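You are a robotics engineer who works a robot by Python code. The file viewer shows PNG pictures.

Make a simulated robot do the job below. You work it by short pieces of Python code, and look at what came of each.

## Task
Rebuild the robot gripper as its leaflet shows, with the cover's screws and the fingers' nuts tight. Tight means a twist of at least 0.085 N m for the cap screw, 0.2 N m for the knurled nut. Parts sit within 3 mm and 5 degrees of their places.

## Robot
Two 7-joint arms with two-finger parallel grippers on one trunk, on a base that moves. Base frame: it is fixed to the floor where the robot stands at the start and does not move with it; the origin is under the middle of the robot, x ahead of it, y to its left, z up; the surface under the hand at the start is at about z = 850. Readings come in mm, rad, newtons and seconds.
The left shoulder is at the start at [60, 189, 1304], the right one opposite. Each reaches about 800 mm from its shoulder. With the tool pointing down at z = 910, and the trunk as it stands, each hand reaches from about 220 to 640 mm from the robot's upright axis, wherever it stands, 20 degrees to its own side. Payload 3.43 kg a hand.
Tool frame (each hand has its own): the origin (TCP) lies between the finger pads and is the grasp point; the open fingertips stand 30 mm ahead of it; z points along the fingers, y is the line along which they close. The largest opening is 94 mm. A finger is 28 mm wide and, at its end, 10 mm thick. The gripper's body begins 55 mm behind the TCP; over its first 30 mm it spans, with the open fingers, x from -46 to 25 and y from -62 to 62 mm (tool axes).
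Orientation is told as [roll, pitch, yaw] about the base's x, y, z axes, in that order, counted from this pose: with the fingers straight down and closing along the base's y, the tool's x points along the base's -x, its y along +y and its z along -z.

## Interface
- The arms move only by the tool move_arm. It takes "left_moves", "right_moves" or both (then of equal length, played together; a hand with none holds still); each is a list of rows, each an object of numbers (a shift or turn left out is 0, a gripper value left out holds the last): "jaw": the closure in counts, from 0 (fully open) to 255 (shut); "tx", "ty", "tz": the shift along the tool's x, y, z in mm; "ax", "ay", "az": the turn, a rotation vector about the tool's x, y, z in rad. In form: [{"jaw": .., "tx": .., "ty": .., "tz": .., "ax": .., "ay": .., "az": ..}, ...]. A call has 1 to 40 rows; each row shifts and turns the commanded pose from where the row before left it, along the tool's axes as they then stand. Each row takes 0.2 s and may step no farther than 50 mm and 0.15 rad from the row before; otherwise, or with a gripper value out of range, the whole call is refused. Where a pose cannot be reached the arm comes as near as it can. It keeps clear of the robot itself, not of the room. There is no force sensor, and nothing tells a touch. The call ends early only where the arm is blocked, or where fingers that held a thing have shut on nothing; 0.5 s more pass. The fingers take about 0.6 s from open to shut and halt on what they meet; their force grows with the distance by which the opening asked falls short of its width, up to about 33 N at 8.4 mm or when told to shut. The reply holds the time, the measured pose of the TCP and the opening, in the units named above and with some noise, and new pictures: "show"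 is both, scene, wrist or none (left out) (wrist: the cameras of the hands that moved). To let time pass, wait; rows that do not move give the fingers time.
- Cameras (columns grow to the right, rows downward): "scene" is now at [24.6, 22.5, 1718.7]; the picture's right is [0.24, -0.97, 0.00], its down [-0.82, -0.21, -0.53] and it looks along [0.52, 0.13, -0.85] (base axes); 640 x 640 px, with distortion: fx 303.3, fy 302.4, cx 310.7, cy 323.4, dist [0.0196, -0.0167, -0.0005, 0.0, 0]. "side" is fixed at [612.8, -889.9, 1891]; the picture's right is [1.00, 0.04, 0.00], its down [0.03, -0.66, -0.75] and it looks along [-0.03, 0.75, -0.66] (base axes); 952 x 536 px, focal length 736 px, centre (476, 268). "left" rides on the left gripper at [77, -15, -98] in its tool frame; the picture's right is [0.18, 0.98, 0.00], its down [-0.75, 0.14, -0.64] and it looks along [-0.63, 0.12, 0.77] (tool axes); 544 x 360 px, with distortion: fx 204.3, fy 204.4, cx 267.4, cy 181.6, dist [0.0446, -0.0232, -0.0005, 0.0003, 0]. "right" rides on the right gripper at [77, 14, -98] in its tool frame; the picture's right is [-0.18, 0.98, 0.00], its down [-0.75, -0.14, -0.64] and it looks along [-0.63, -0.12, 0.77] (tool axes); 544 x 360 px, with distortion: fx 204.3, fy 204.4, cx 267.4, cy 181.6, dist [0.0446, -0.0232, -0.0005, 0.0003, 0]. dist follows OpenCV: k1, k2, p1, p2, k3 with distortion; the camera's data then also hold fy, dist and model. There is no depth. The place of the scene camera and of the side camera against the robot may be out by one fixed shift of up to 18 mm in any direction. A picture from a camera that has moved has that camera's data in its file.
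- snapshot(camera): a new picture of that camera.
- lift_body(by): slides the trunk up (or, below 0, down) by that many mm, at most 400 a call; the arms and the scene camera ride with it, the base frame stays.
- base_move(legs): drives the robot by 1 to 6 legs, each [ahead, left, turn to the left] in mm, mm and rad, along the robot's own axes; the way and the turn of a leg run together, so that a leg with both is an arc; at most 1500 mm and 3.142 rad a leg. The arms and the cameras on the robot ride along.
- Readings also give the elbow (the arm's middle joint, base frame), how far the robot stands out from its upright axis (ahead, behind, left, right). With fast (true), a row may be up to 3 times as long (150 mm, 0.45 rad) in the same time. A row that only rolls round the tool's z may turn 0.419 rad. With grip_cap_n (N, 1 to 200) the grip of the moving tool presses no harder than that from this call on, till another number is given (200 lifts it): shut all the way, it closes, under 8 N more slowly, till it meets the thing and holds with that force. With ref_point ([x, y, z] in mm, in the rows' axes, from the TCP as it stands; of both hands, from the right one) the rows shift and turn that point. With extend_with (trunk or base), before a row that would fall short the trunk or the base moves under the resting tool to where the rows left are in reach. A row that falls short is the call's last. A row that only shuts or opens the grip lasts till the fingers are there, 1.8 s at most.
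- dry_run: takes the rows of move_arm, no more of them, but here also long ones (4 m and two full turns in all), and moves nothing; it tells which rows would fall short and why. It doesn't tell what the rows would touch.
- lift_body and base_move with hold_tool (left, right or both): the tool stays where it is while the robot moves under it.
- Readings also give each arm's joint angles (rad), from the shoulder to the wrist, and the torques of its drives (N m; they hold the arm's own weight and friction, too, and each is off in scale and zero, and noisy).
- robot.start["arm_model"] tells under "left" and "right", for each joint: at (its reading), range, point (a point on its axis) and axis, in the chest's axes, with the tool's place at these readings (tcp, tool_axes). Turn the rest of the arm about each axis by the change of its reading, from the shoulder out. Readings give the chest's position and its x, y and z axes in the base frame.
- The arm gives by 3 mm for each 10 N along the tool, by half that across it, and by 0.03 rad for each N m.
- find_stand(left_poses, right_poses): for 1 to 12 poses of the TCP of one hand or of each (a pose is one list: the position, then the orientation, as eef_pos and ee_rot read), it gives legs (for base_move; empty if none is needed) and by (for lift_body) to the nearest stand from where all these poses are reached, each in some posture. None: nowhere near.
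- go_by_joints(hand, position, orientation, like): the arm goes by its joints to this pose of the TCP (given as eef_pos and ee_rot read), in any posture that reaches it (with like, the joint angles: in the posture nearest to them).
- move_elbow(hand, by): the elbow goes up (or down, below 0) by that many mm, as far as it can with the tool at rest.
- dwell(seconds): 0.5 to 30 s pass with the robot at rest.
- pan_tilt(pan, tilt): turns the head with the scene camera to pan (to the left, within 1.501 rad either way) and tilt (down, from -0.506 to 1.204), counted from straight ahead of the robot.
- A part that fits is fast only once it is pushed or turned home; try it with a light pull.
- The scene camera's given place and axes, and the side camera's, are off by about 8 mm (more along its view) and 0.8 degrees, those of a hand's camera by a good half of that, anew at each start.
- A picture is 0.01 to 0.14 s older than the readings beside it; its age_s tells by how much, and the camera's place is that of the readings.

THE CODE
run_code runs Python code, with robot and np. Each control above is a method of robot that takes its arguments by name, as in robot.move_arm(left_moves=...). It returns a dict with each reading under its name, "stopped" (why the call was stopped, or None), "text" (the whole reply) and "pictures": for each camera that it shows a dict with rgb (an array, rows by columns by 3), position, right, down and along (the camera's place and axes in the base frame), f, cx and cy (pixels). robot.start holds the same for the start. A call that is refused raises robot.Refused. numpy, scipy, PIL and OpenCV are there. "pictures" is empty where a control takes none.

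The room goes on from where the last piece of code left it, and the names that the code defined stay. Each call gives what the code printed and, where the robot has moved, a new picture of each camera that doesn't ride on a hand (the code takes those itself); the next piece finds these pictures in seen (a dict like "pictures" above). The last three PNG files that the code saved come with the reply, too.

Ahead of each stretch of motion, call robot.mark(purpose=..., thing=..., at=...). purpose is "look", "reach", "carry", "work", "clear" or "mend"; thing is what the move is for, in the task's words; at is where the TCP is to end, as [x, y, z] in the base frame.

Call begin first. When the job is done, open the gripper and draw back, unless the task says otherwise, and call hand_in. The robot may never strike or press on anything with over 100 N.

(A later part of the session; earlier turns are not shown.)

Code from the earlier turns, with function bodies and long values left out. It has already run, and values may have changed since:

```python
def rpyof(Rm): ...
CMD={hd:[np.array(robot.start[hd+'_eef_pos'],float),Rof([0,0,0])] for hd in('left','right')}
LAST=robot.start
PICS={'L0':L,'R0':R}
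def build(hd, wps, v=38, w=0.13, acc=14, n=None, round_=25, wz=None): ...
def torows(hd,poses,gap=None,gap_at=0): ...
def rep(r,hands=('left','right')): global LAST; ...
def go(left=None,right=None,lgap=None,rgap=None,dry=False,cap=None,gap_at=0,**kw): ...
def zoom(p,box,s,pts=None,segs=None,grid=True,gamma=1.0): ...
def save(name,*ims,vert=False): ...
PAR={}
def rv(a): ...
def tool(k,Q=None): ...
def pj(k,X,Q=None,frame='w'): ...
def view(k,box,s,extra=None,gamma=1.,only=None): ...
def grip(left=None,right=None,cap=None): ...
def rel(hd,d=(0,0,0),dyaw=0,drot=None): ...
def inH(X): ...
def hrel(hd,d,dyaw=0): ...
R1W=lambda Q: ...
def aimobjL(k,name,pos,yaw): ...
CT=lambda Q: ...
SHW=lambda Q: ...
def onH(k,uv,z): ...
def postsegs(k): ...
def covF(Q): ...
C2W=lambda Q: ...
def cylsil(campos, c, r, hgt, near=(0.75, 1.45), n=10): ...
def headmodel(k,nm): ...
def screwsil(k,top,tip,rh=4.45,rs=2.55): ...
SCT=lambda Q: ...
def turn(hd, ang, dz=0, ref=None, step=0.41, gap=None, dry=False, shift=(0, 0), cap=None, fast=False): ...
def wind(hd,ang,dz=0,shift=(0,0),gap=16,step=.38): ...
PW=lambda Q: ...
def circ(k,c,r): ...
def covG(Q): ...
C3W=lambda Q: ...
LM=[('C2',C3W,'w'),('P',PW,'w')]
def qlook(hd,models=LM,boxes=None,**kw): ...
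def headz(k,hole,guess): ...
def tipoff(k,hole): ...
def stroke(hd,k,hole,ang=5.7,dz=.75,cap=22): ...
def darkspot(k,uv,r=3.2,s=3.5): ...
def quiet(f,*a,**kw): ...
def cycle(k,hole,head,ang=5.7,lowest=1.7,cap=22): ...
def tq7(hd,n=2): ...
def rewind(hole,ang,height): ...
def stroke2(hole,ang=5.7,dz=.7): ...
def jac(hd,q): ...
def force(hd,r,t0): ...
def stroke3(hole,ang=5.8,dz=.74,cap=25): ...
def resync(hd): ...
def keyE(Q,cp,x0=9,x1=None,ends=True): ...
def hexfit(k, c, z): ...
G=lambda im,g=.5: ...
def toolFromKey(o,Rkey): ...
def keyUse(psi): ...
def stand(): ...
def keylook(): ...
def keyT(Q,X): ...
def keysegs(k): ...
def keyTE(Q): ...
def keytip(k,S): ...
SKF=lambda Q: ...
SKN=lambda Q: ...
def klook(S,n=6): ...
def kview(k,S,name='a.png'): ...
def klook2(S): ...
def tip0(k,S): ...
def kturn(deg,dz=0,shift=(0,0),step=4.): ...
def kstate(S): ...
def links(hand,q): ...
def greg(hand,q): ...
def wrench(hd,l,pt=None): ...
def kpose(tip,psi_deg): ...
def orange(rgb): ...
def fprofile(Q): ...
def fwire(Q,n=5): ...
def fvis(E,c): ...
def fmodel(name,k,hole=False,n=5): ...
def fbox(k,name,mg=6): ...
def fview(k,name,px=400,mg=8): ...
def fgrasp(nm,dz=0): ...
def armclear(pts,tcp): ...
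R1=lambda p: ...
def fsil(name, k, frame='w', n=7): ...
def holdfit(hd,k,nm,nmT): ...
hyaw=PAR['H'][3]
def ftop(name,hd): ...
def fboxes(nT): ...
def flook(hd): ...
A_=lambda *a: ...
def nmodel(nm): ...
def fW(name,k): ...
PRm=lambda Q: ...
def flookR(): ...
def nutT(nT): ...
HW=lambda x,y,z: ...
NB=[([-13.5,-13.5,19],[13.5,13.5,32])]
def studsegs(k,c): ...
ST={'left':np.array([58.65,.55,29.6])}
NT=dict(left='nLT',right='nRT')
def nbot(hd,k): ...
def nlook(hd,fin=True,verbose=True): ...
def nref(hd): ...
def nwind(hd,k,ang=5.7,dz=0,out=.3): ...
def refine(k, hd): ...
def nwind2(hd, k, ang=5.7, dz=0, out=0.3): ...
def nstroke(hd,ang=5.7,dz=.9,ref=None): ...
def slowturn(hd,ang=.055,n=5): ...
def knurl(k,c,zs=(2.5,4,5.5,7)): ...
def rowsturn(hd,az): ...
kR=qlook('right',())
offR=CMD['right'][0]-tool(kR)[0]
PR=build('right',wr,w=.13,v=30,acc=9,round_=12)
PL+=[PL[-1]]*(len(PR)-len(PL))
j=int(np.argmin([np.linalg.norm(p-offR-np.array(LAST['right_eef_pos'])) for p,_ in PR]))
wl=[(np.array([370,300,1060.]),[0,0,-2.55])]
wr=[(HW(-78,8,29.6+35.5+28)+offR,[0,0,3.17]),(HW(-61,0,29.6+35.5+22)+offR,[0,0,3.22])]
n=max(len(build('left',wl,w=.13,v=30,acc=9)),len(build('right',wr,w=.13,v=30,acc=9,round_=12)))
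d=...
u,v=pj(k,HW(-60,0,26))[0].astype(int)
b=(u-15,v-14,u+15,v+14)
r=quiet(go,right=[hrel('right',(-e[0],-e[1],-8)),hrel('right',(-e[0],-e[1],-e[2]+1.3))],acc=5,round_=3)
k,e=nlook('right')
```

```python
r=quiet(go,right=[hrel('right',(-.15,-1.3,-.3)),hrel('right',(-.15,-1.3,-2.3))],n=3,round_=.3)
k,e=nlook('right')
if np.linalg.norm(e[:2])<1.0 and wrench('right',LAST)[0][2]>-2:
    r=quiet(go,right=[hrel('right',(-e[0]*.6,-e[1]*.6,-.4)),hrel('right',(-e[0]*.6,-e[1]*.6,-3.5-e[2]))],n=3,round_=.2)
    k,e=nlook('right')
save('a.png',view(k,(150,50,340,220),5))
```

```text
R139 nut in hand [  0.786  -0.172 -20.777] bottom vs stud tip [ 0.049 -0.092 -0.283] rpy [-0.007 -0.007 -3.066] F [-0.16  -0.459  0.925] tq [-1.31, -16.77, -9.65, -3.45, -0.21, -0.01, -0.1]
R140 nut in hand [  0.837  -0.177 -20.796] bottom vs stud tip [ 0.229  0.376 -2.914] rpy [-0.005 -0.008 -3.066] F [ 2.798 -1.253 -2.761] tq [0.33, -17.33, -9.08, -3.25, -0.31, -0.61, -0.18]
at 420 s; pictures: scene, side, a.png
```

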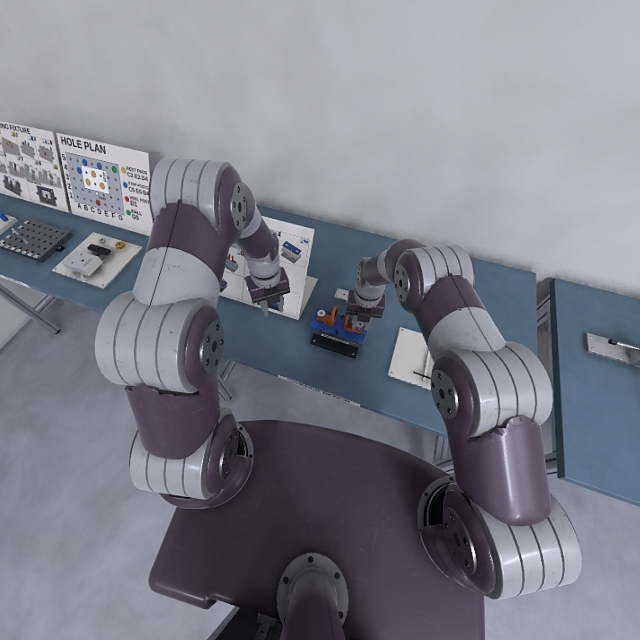

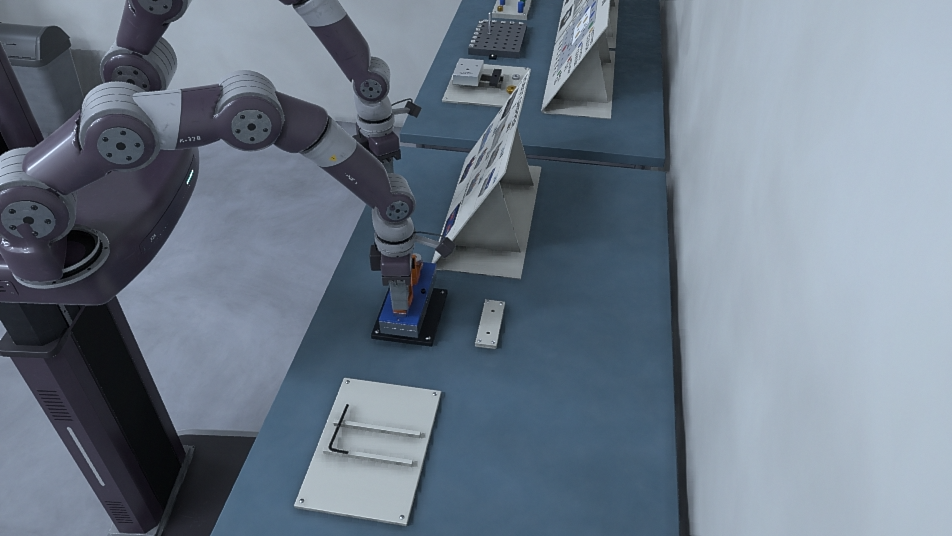

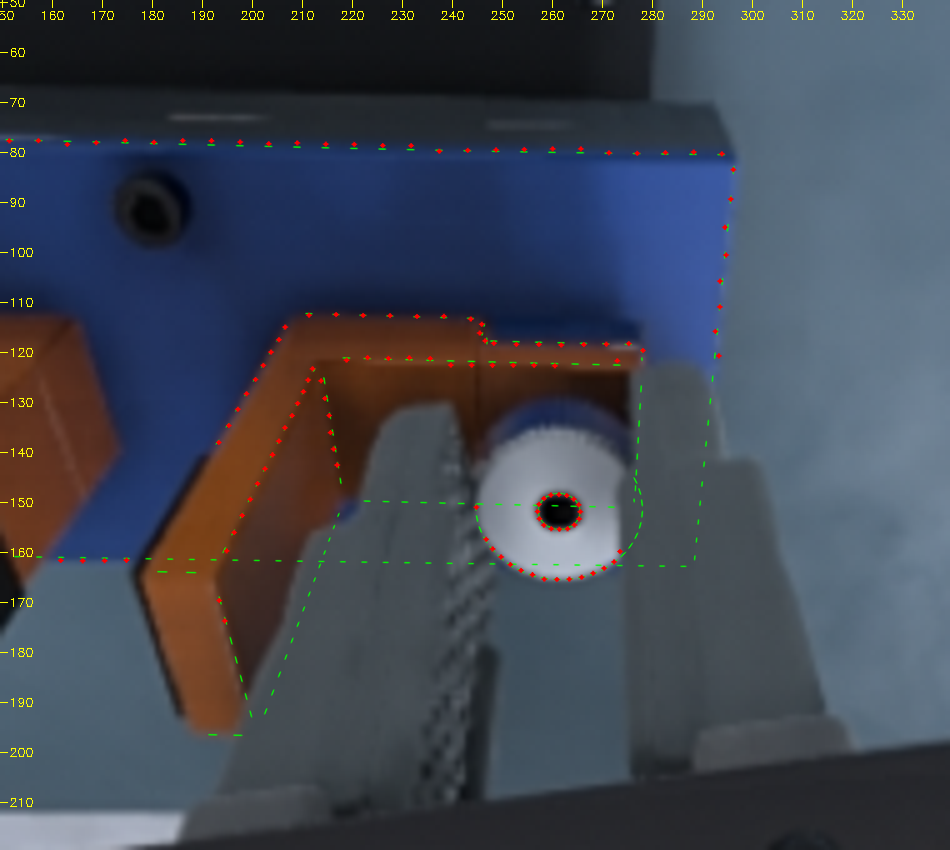

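```python
robot.mark(purpose='work',thing='second knurled nut',at=R1(HW(-59.8,0,21.8+35.5)))
kp=k
r=turn('right',5.7,1.2,ref=nref('right'),step=.39,shift=(-.6,.2),cap=200)
k,e=nlook('right',fin=False); refine(k,'right')
save('a.png',view(k,(150,50,340,220),5))
```

```text
t423.3 right [428.6, 61.3, 974.0] [-0.002, -0.003, -2.49] gap 23.4 cmd [431.3  57.1 971.5] [ 0.    0.   -2.48] q [-0.38, 1.031, 0.37, 1.089, 0.002, 0.653, 2.864] tq [-1.38, -15.67, -9.01, -3.56, 0.06, -0.66, -0.13]
R141 nut in hand [  0.839  -0.202 -20.76 ] bottom vs stud tip [ 0.234  0.689 -4.672] rpy [-0.002 -0.004 -2.489] F [ 2.206  1.849 -4.172] tq [-1.38, -15.67, -9.01, -3.56, 0.06, -0.66, -0.13]
  refined nut bottom [-59.425   0.931  25.294] GL [59.992  1.03  21.817] 0.006 GR [-59.023   0.447  21.81 ] -0.022
at 423 s; pictures: scene, side, a.png
```

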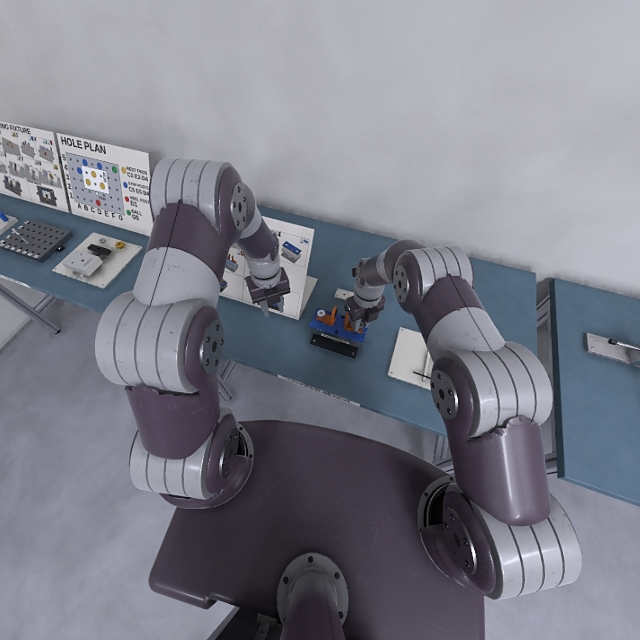

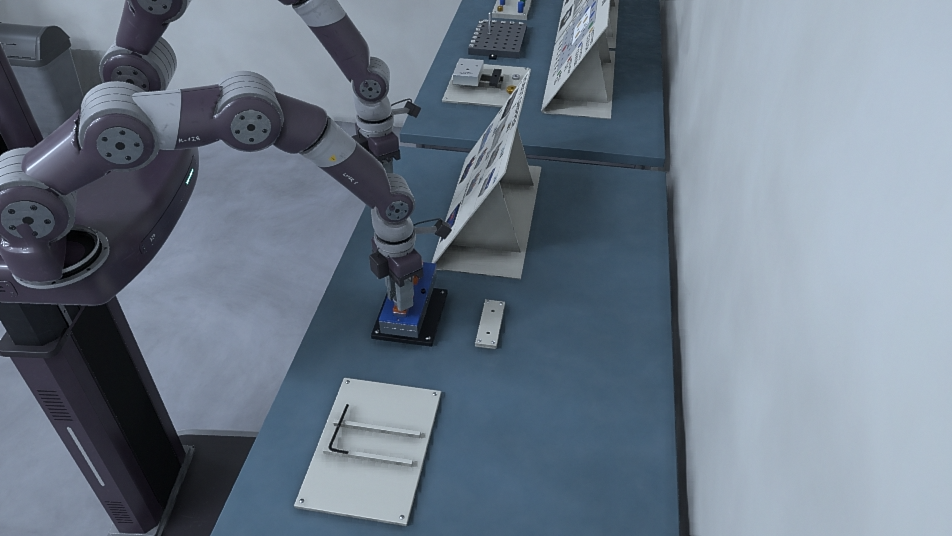

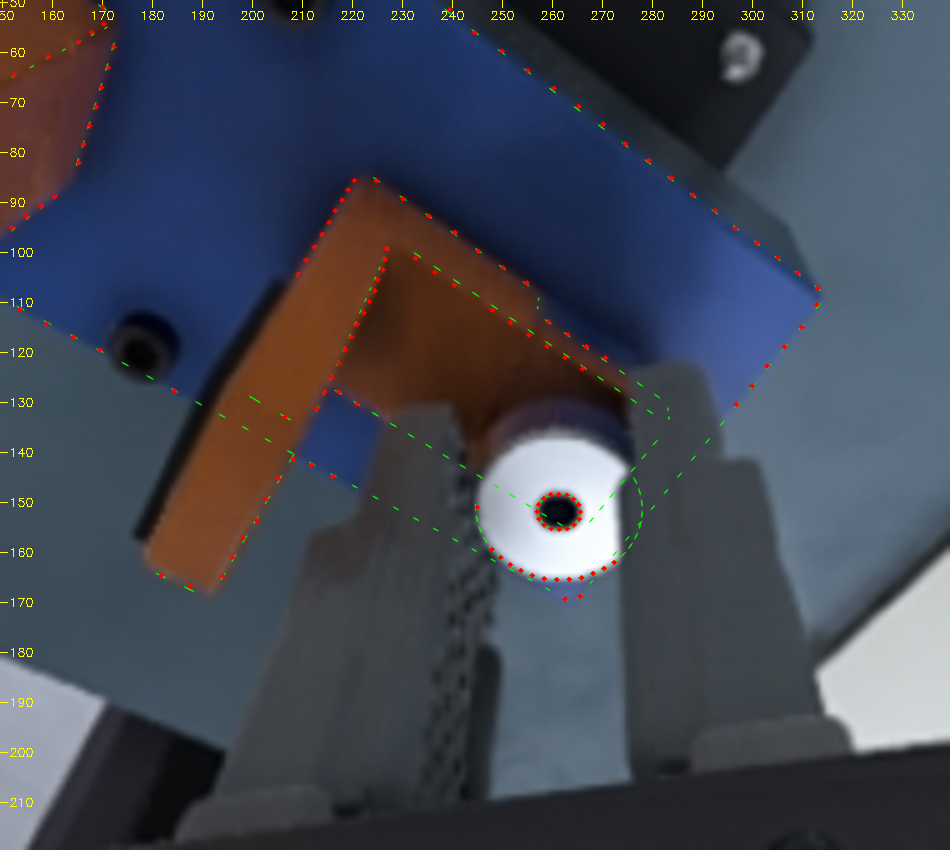

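```python
kp=k; ko=nwind2('right',k,dz=-1.1,out=.8)
save('b.png',view(ko,(150,50,340,220),5))
assert abs(PAR['nRT'][1])<1.6
k=nstroke('right',dz=1.0)
save('a.png',zoom(PICS[kp],(200,80,310,180),7,gamma=.7),zoom(PICS[k],(200,80,310,180),7,gamma=.7))
```

```text
R142 open: gap 29.6 q7 -2.847 nut in hand [  1.354  -1.091 -21.132] tcp [-60.472  -0.17   61.67 ] read z 61.7874119979208 F [ 0.524  0.067 -0.658] t7 -0.11
  refined nut bottom [-59.611   1.348  25.374] GL [59.829  0.489 21.812] -0.025 GR [-59.629   0.468  21.825] 0.002
  nut bottom z if on the centre line [-59.675   0.     27.406]
F at grip [ 1.604 -5.129  0.348] stopped None gap 23.8 q7 2.848 yaw err -0.004 read z 60.2874119979208
R143 nut in hand [  0.715  -0.188 -20.746] bottom vs stud tip [-0.913  0.937 -5.528] rpy [-0.007 -0.002 -2.484] F [-0.59  -3.91  -2.133] tq [0.53, -15.57, -7.62, -2.0, -0.54, 0.28, -0.16]
  refined nut bottom [-60.703   1.256  24.181] GL [59.563  0.332 21.797] -0.016 GR [-60.463   0.486  21.817] -0.014
at 432 s; pictures: scene, side, b.png, a.png
```

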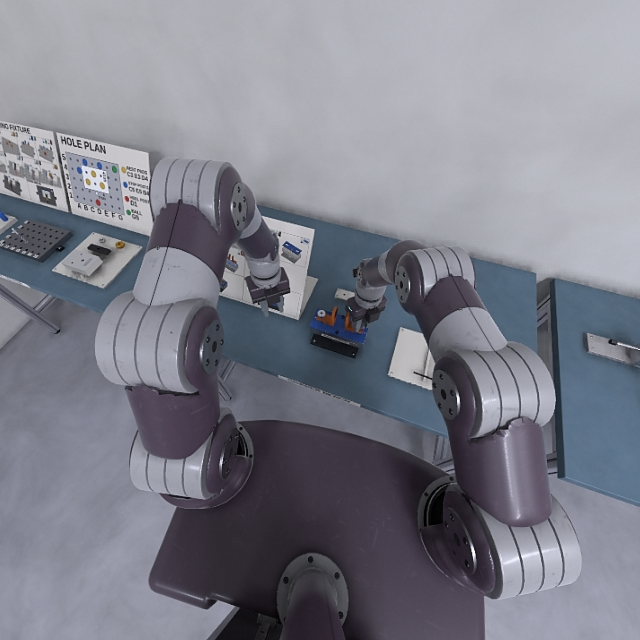

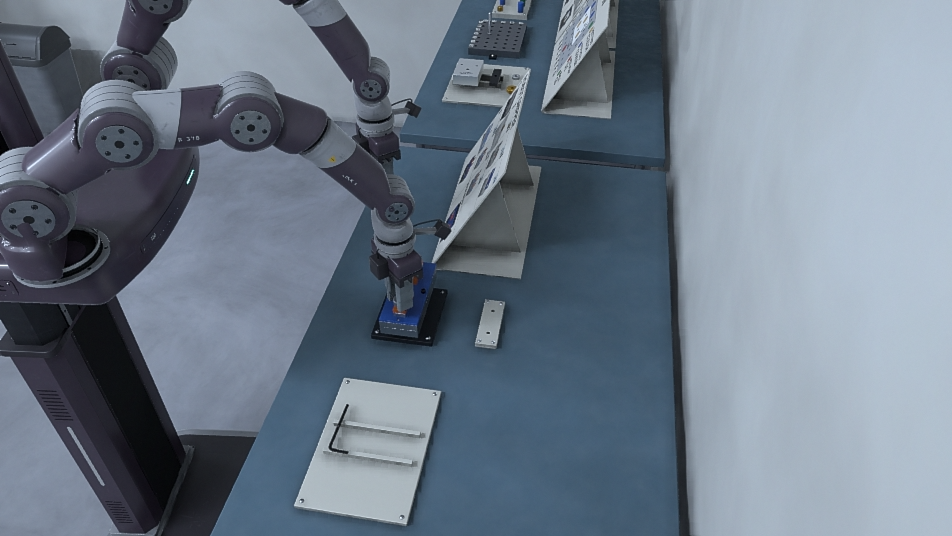

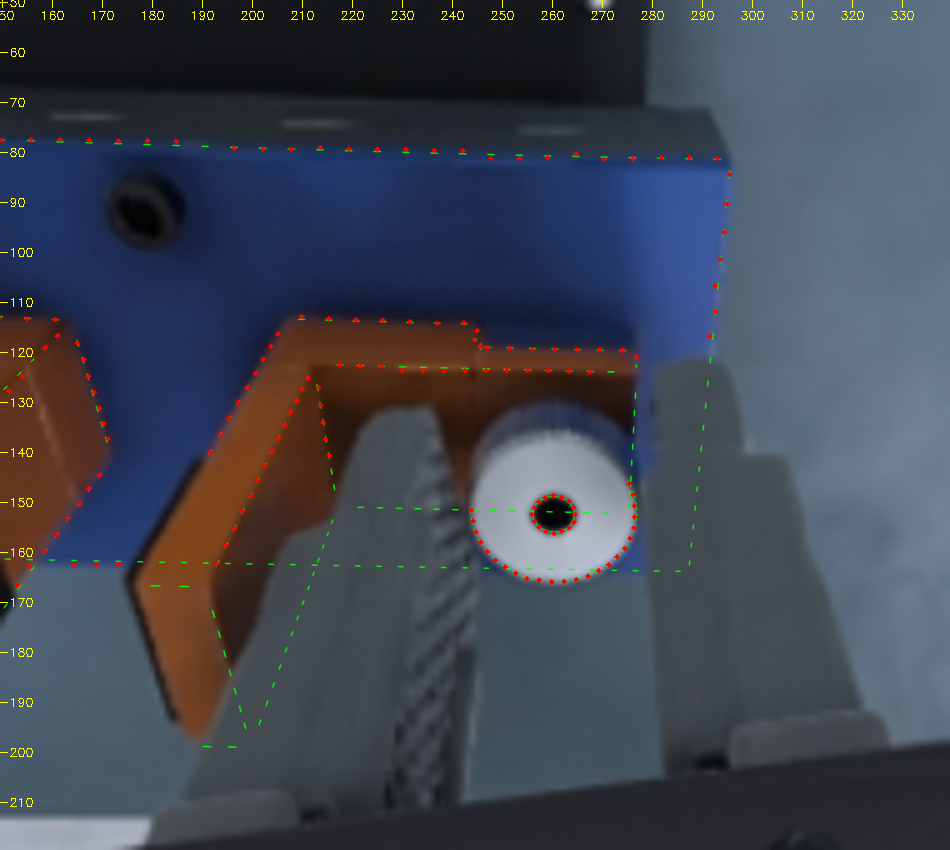

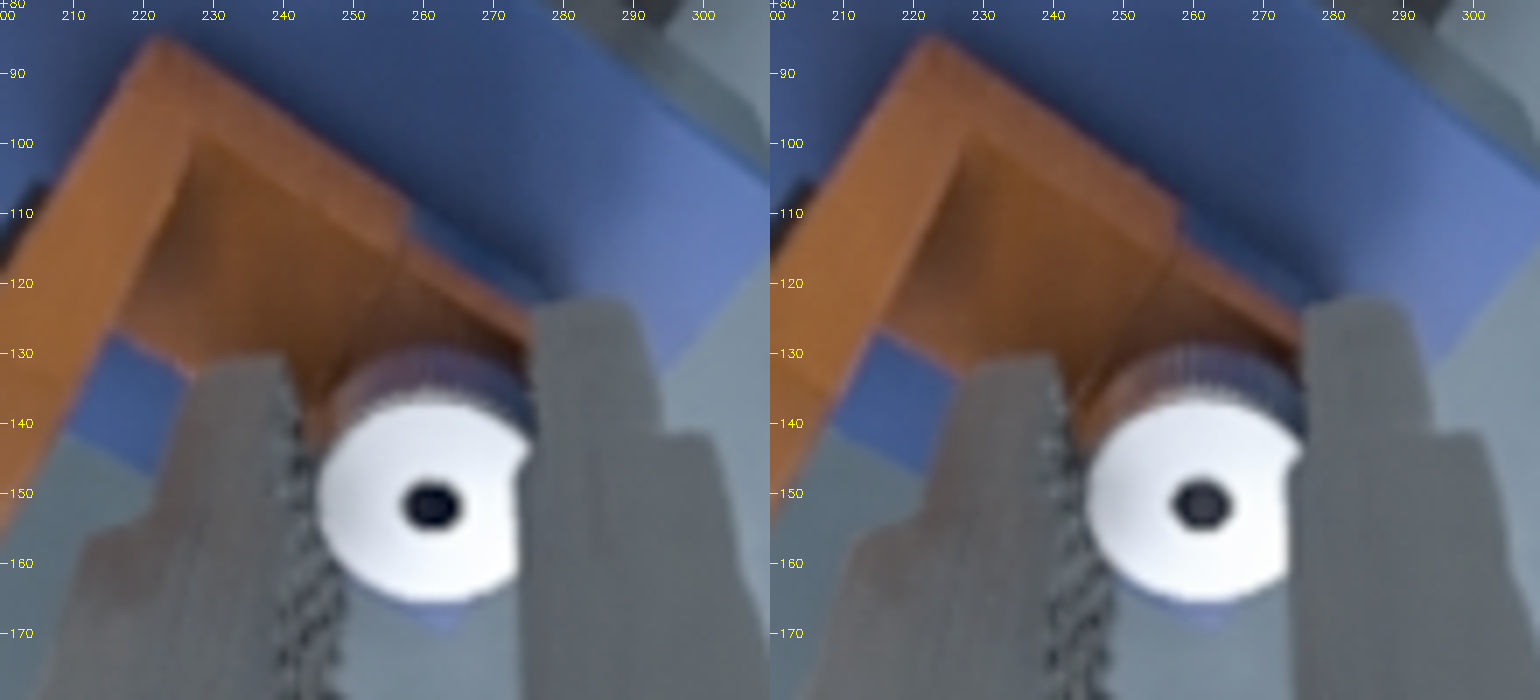

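```python
def cyc(hd,k,zt=None,dz=.9):
    F=wrench(hd,LAST)[0][:3]; s=1 if hd=='left' else -1; Fo=(rv([0,0,hyaw]).T@F)[0]*s
    ko=nwind2(hd,k,dz=float(np.clip(F[2]*.2,-1.2,.3)),out=float(.3-np.clip(Fo*.2,-.8,.8)))
    assert abs(PAR[NT[hd]][1])<1.8
    return ko,nstroke(hd,dz=dz)
kp=k; kop=ko; ko,k=cyc('right',k)
save('b.png',zoom(PICS[kop],(200,80,310,180),7,gamma=.7),zoom(PICS[ko],(200,80,310,180),7,gamma=.7))
save('a.png',zoom(PICS[kp],(200,80,310,180),7,gamma=.7),zoom(PICS[k],(200,80,310,180),7,gamma=.7))
```

```text
R144 open: gap 29.8 q7 -2.848 nut in hand [  1.136  -1.397 -20.992] tcp [-61.706   0.317  60.422] read z 59.48741199792073 F [-0.294  0.772  0.123] t7 -0.09
  refined nut bottom [-60.021   1.984  23.783] GL [60.091  0.834 21.83 ] -0.013 GR [-60.363   0.67   21.839] 0.0
  nut bottom z if on the centre line [-60.115  -0.     26.718]
F at grip [-1.622 -1.628  0.426] stopped None gap 23.8 q7 2.859 yaw err -0.01 read z 59.7874119979208
R145 nut in hand [  0.764  -0.182 -20.587] bottom vs stud tip [-0.962  1.219 -6.687] rpy [-0.003  0.001 -2.489] F [-2.772 -2.048 -0.239] tq [-0.04, -14.85, -7.72, -2.34, -0.08, 0.65, -0.18]
  refined nut bottom [-60.362   1.316  23.584] GL [59.923  0.373 21.795] -0.012 GR [-60.332   0.707  21.828] -0.014
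at 441 s; pictures: scene, side, b.png, a.png
```

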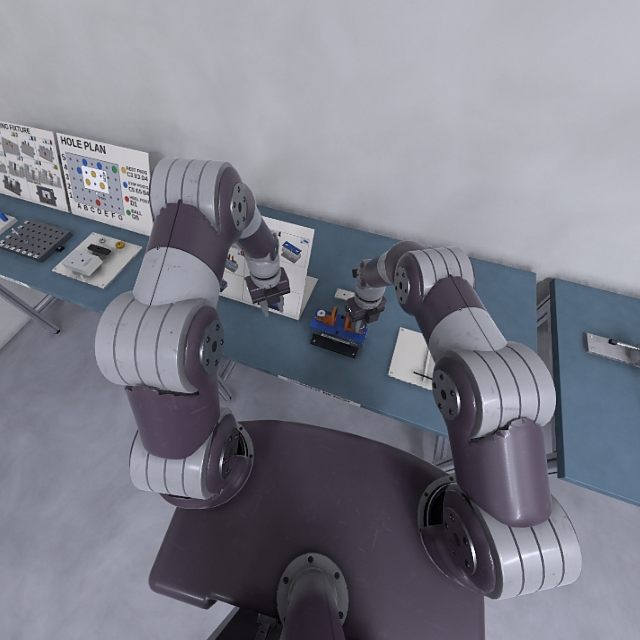

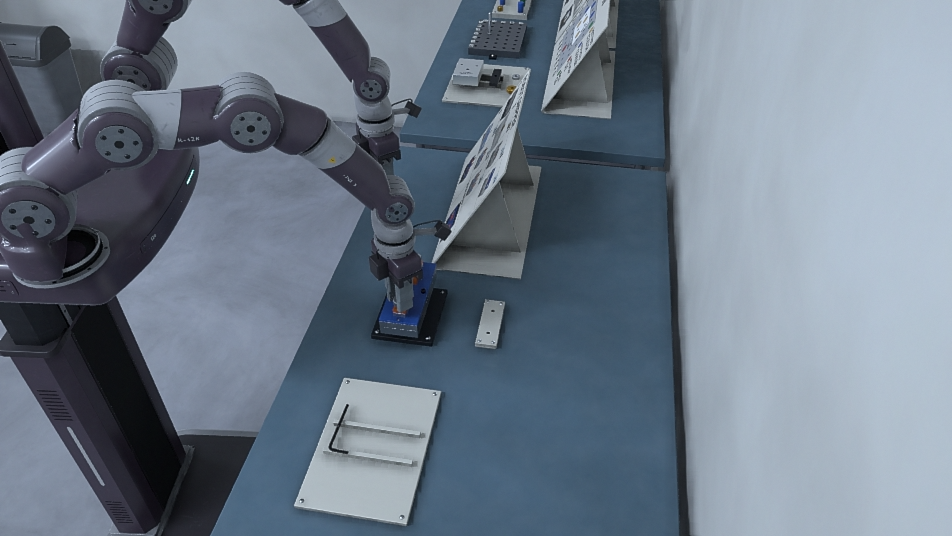

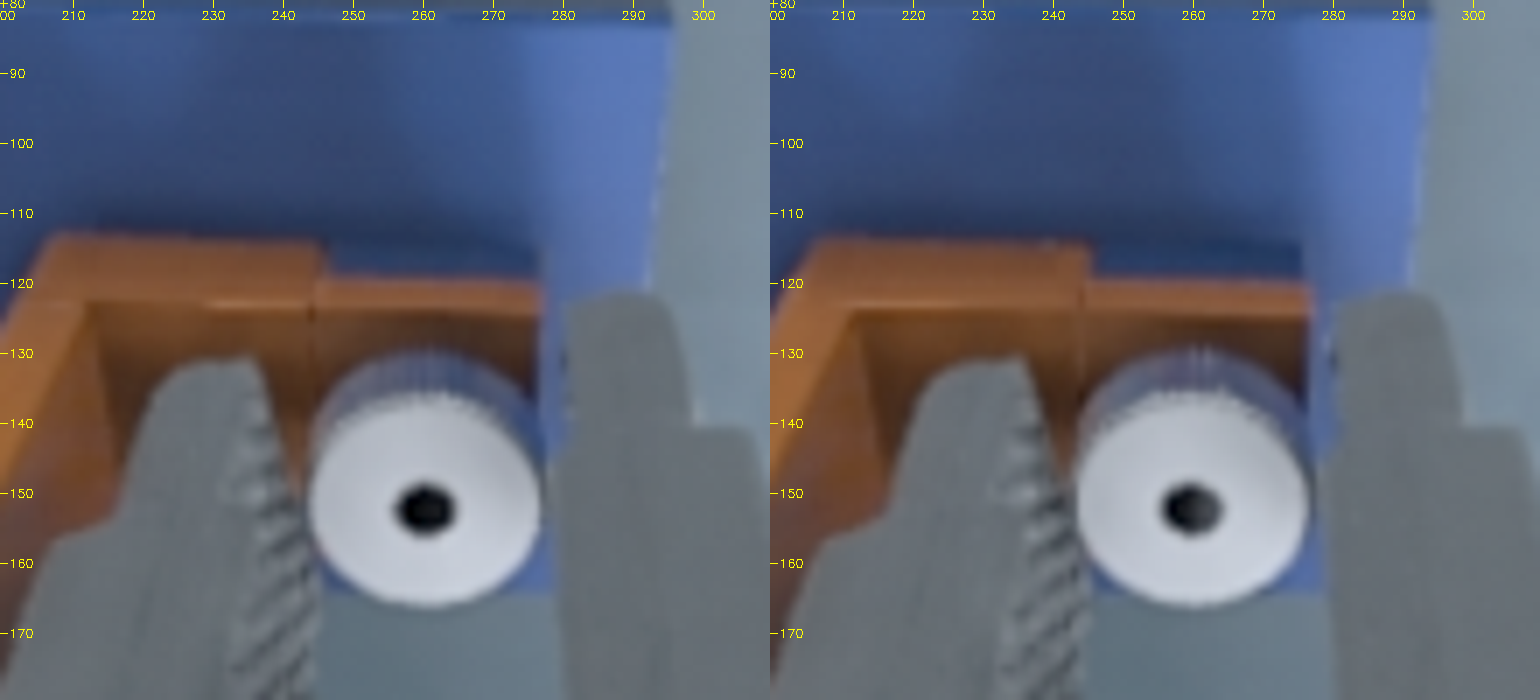

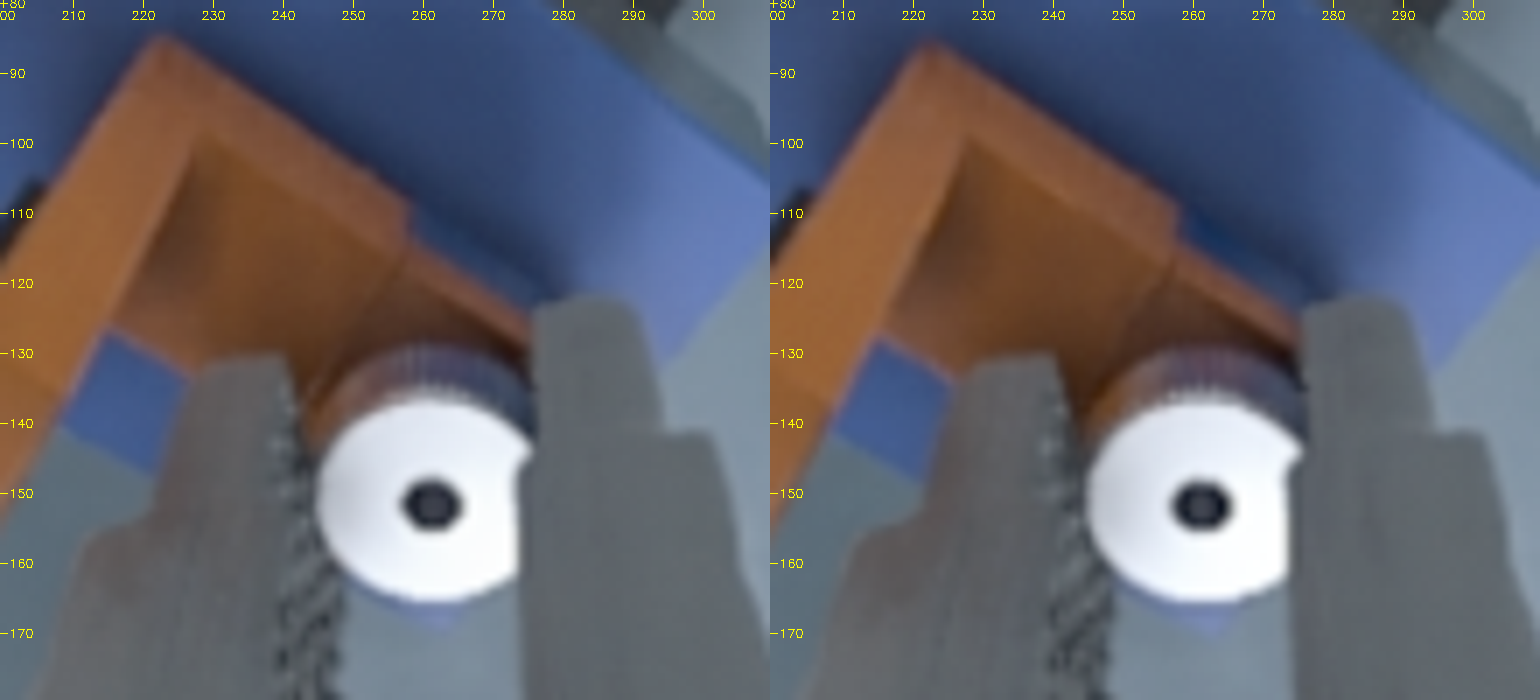

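```python
kp=k; kop=ko; ko,k=cyc('right',k)
save('b.png',zoom(PICS[kop],(200,80,310,180),7,gamma=.7),zoom(PICS[ko],(200,80,310,180),7,gamma=.7))
save('a.png',zoom(PICS[kp],(200,80,310,180),7,gamma=.7),zoom(PICS[k],(200,80,310,180),7,gamma=.7))
```

```text
R146 open: gap 29.8 q7 -2.852 nut in hand [  1.024  -1.67  -21.12 ] tcp [-61.824   0.592  59.641] read z 58.08741199792075 F [ 0.158  0.352 -0.619] t7 -0.22
  refined nut bottom [-60.087   2.132  23.123] GL [60.143  0.506 21.811] -0.022 GR [-60.405   0.809  21.834] 0.003
  nut bottom z if on the centre line [-60.194   0.     26.342]
F at grip [ 0.257 -1.609 -0.062] stopped None gap 24.0 q7 2.852 yaw err -0.005 read z 58.687411997920776
R147 nut in hand [  0.748  -0.134 -20.62 ] bottom vs stud tip [-1.027  0.983 -7.604] rpy [-0.006 -0.004 -2.485] F [ 0.281 -1.46  -0.45 ] tq [-0.1, -16.29, -8.87, -3.34, -0.21, -0.01, -0.14]
  refined nut bottom [-60.857   1.378  21.979] GL [59.222  0.125 21.794] -0.018 GR [-60.908   0.393  21.828] -0.006
at 449 s; pictures: scene, side, b.png, a.png
```

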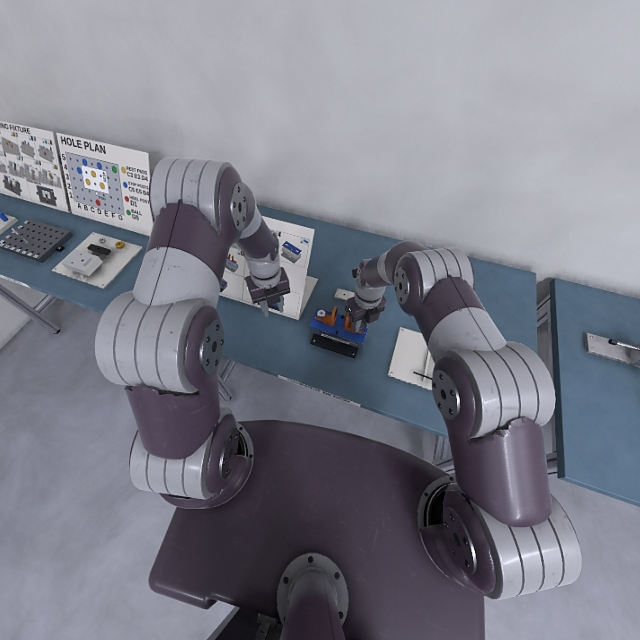

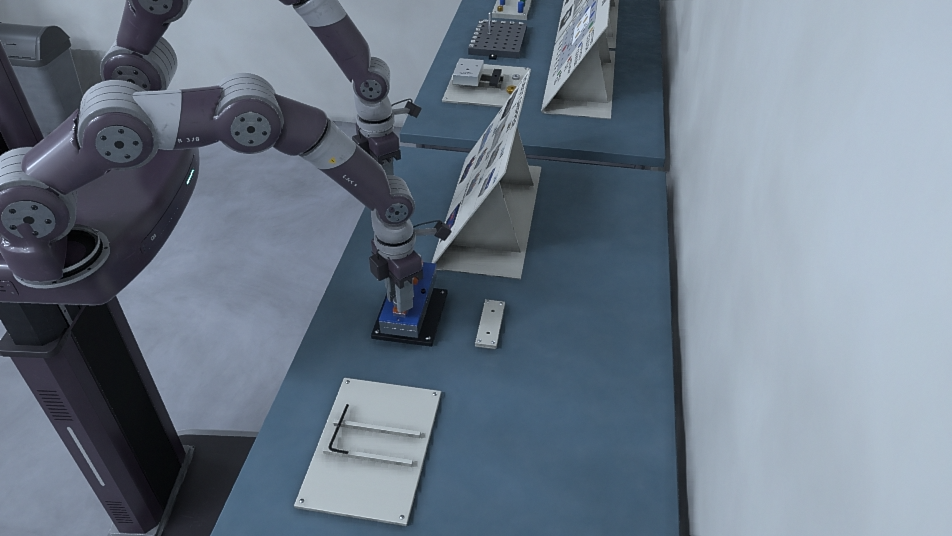

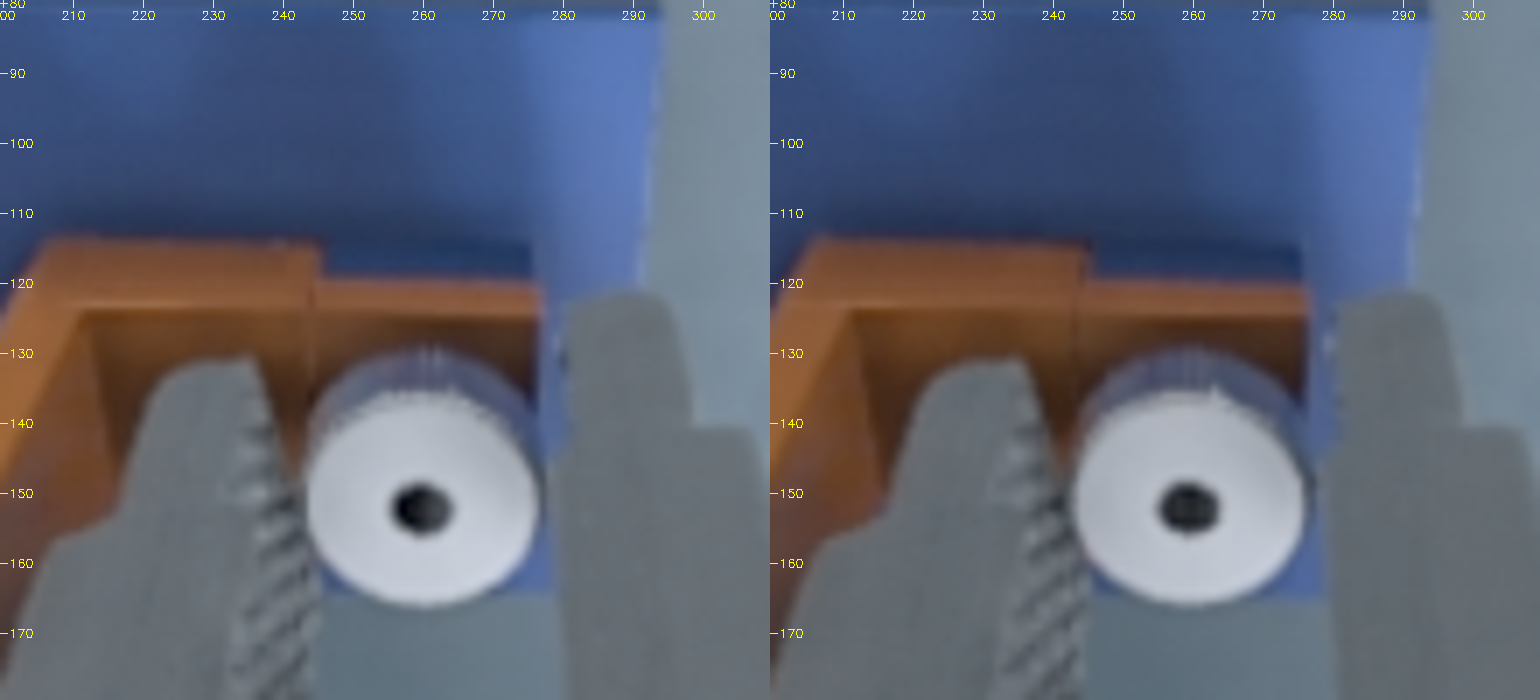

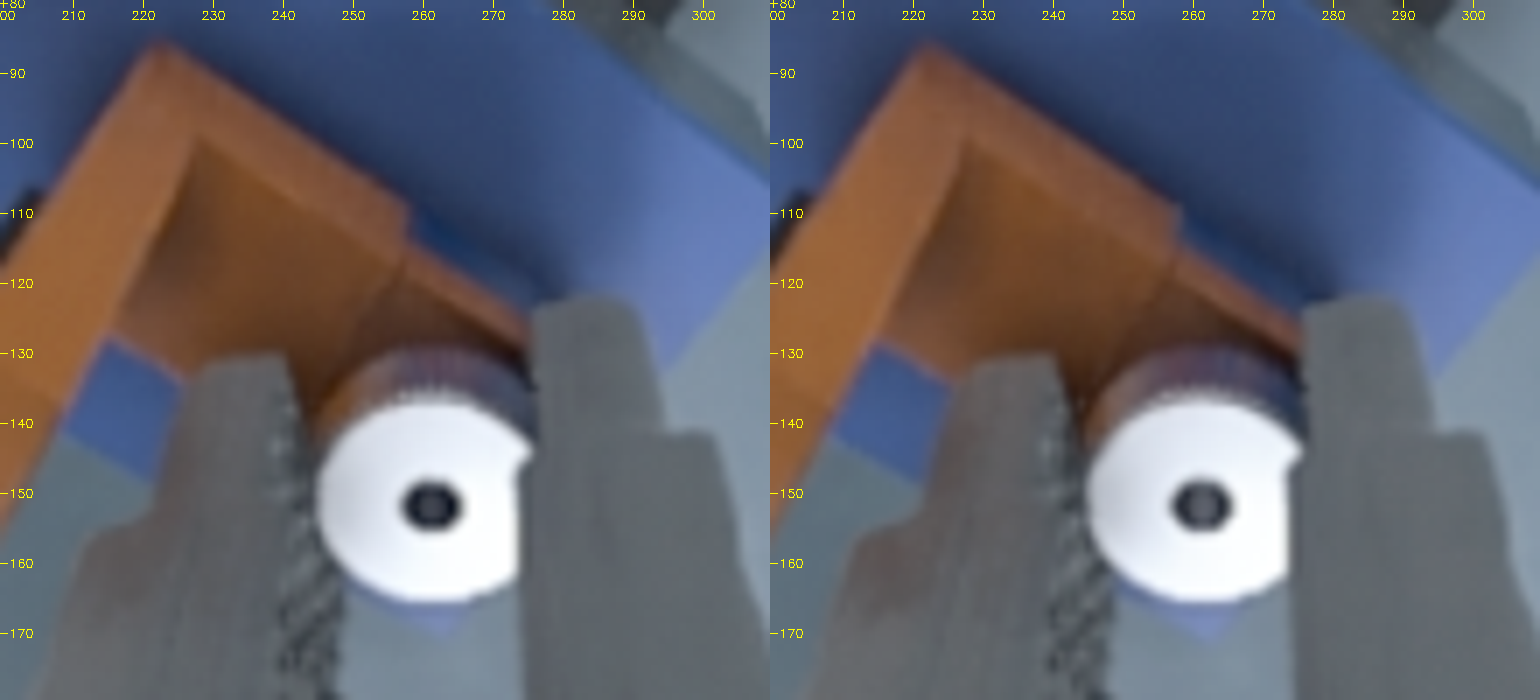

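```python
kp=k; kop=ko
ko=nwind2('right',k,dz=0,out=-.4)
assert abs(PAR['nRT'][1])<1.8
k=nstroke('right',ang=5.1,dz=.6)
save('b.png',zoom(PICS[kop],(200,80,310,180),7,gamma=.7),zoom(PICS[ko],(200,80,310,180),7,gamma=.7))
```

```text
R148 open: gap 29.9 q7 -2.855 nut in hand [  1.599  -0.503 -20.387] tcp [-60.721   0.268  56.974] read z 56.38741199792071 F [ 0.251  0.205 -0.119] t7 -0.08
  refined nut bottom [-60.319   2.498  21.502] GL [59.811  0.58  21.788] -0.014 GR [-60.656   0.649  21.839] 0.004
  nut bottom z if on the centre line [-60.48   0.    25.19]
F at grip [-0.382 -1.276  0.563] stopped None gap 23.4 q7 2.253 yaw err 0.008 read z 58.88741199792071
R149 nut in hand [  0.689  -0.258 -20.744] bottom vs stud tip [-0.664  0.233 -6.96 ] rpy [ 0.    -0.    -1.872] F [-1.699 -1.556 -0.738] tq [-0.25, -16.53, -7.94, -2.08, 0.13, 0.3, 0.24]
  refined nut bottom [-60.43    0.665  22.752] GL [59.739  0.028 21.8  ] -0.004 GR [-60.605   0.121  21.794] -0.007
at 458 s; pictures: scene, side, b.png
```

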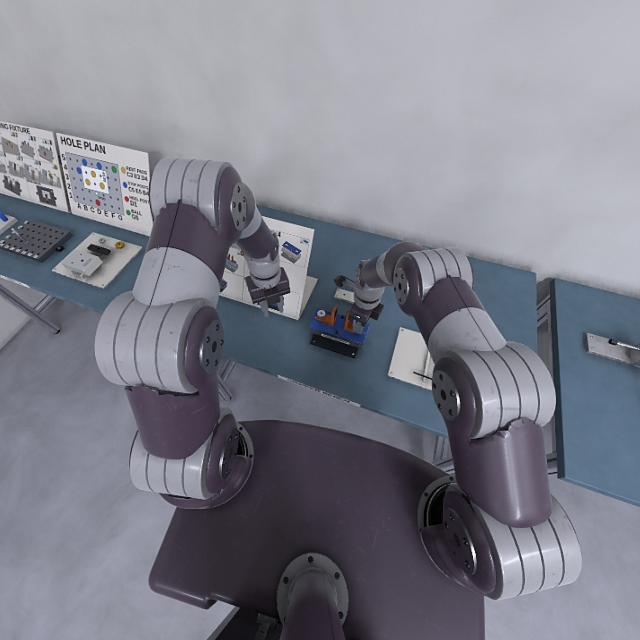

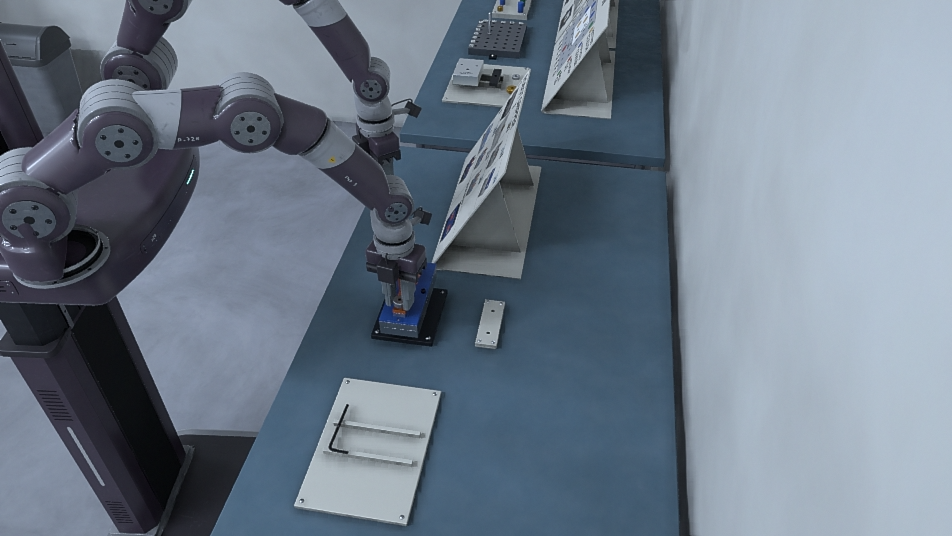

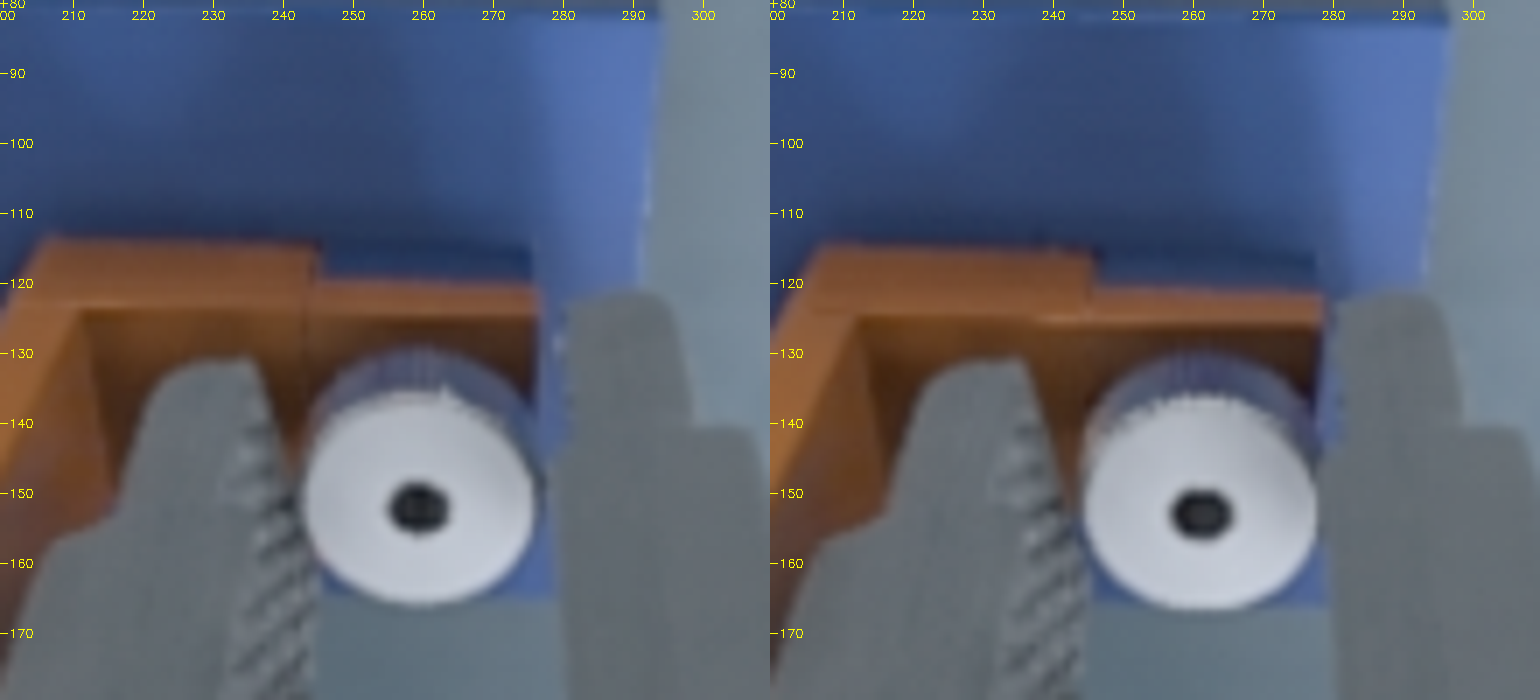

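```python
rowsturn('right',[.1,.15,.15,.085,.02,.01,.008])
k,e=nlook('right',fin=False); refine(k,'right')
save('a.png',view(k,(100,0,360,220),5))
```

```text
dt 0.4 stopped None q7 2.768 tq [-0.67, -14.95, -7.25, -1.71, 0.13, 0.34, 0.18] gap 23.4 yaw err 0.005
R150 nut in hand [ -0.071  -0.178 -20.707] bottom vs stud tip [-0.759  0.976 -7.926] rpy [-0.003  0.001 -2.398] F [-2.009 -1.048 -2.931] tq [-0.67, -14.95, -7.25, -1.71, 0.13, 0.34, 0.18]
  refined nut bottom [-60.46    1.329  21.867] GL [59.56   0.454 21.81 ] -0.012 GR [-60.697   0.334  21.81 ] -0.0
at 459 s; pictures: scene, side, a.png
```

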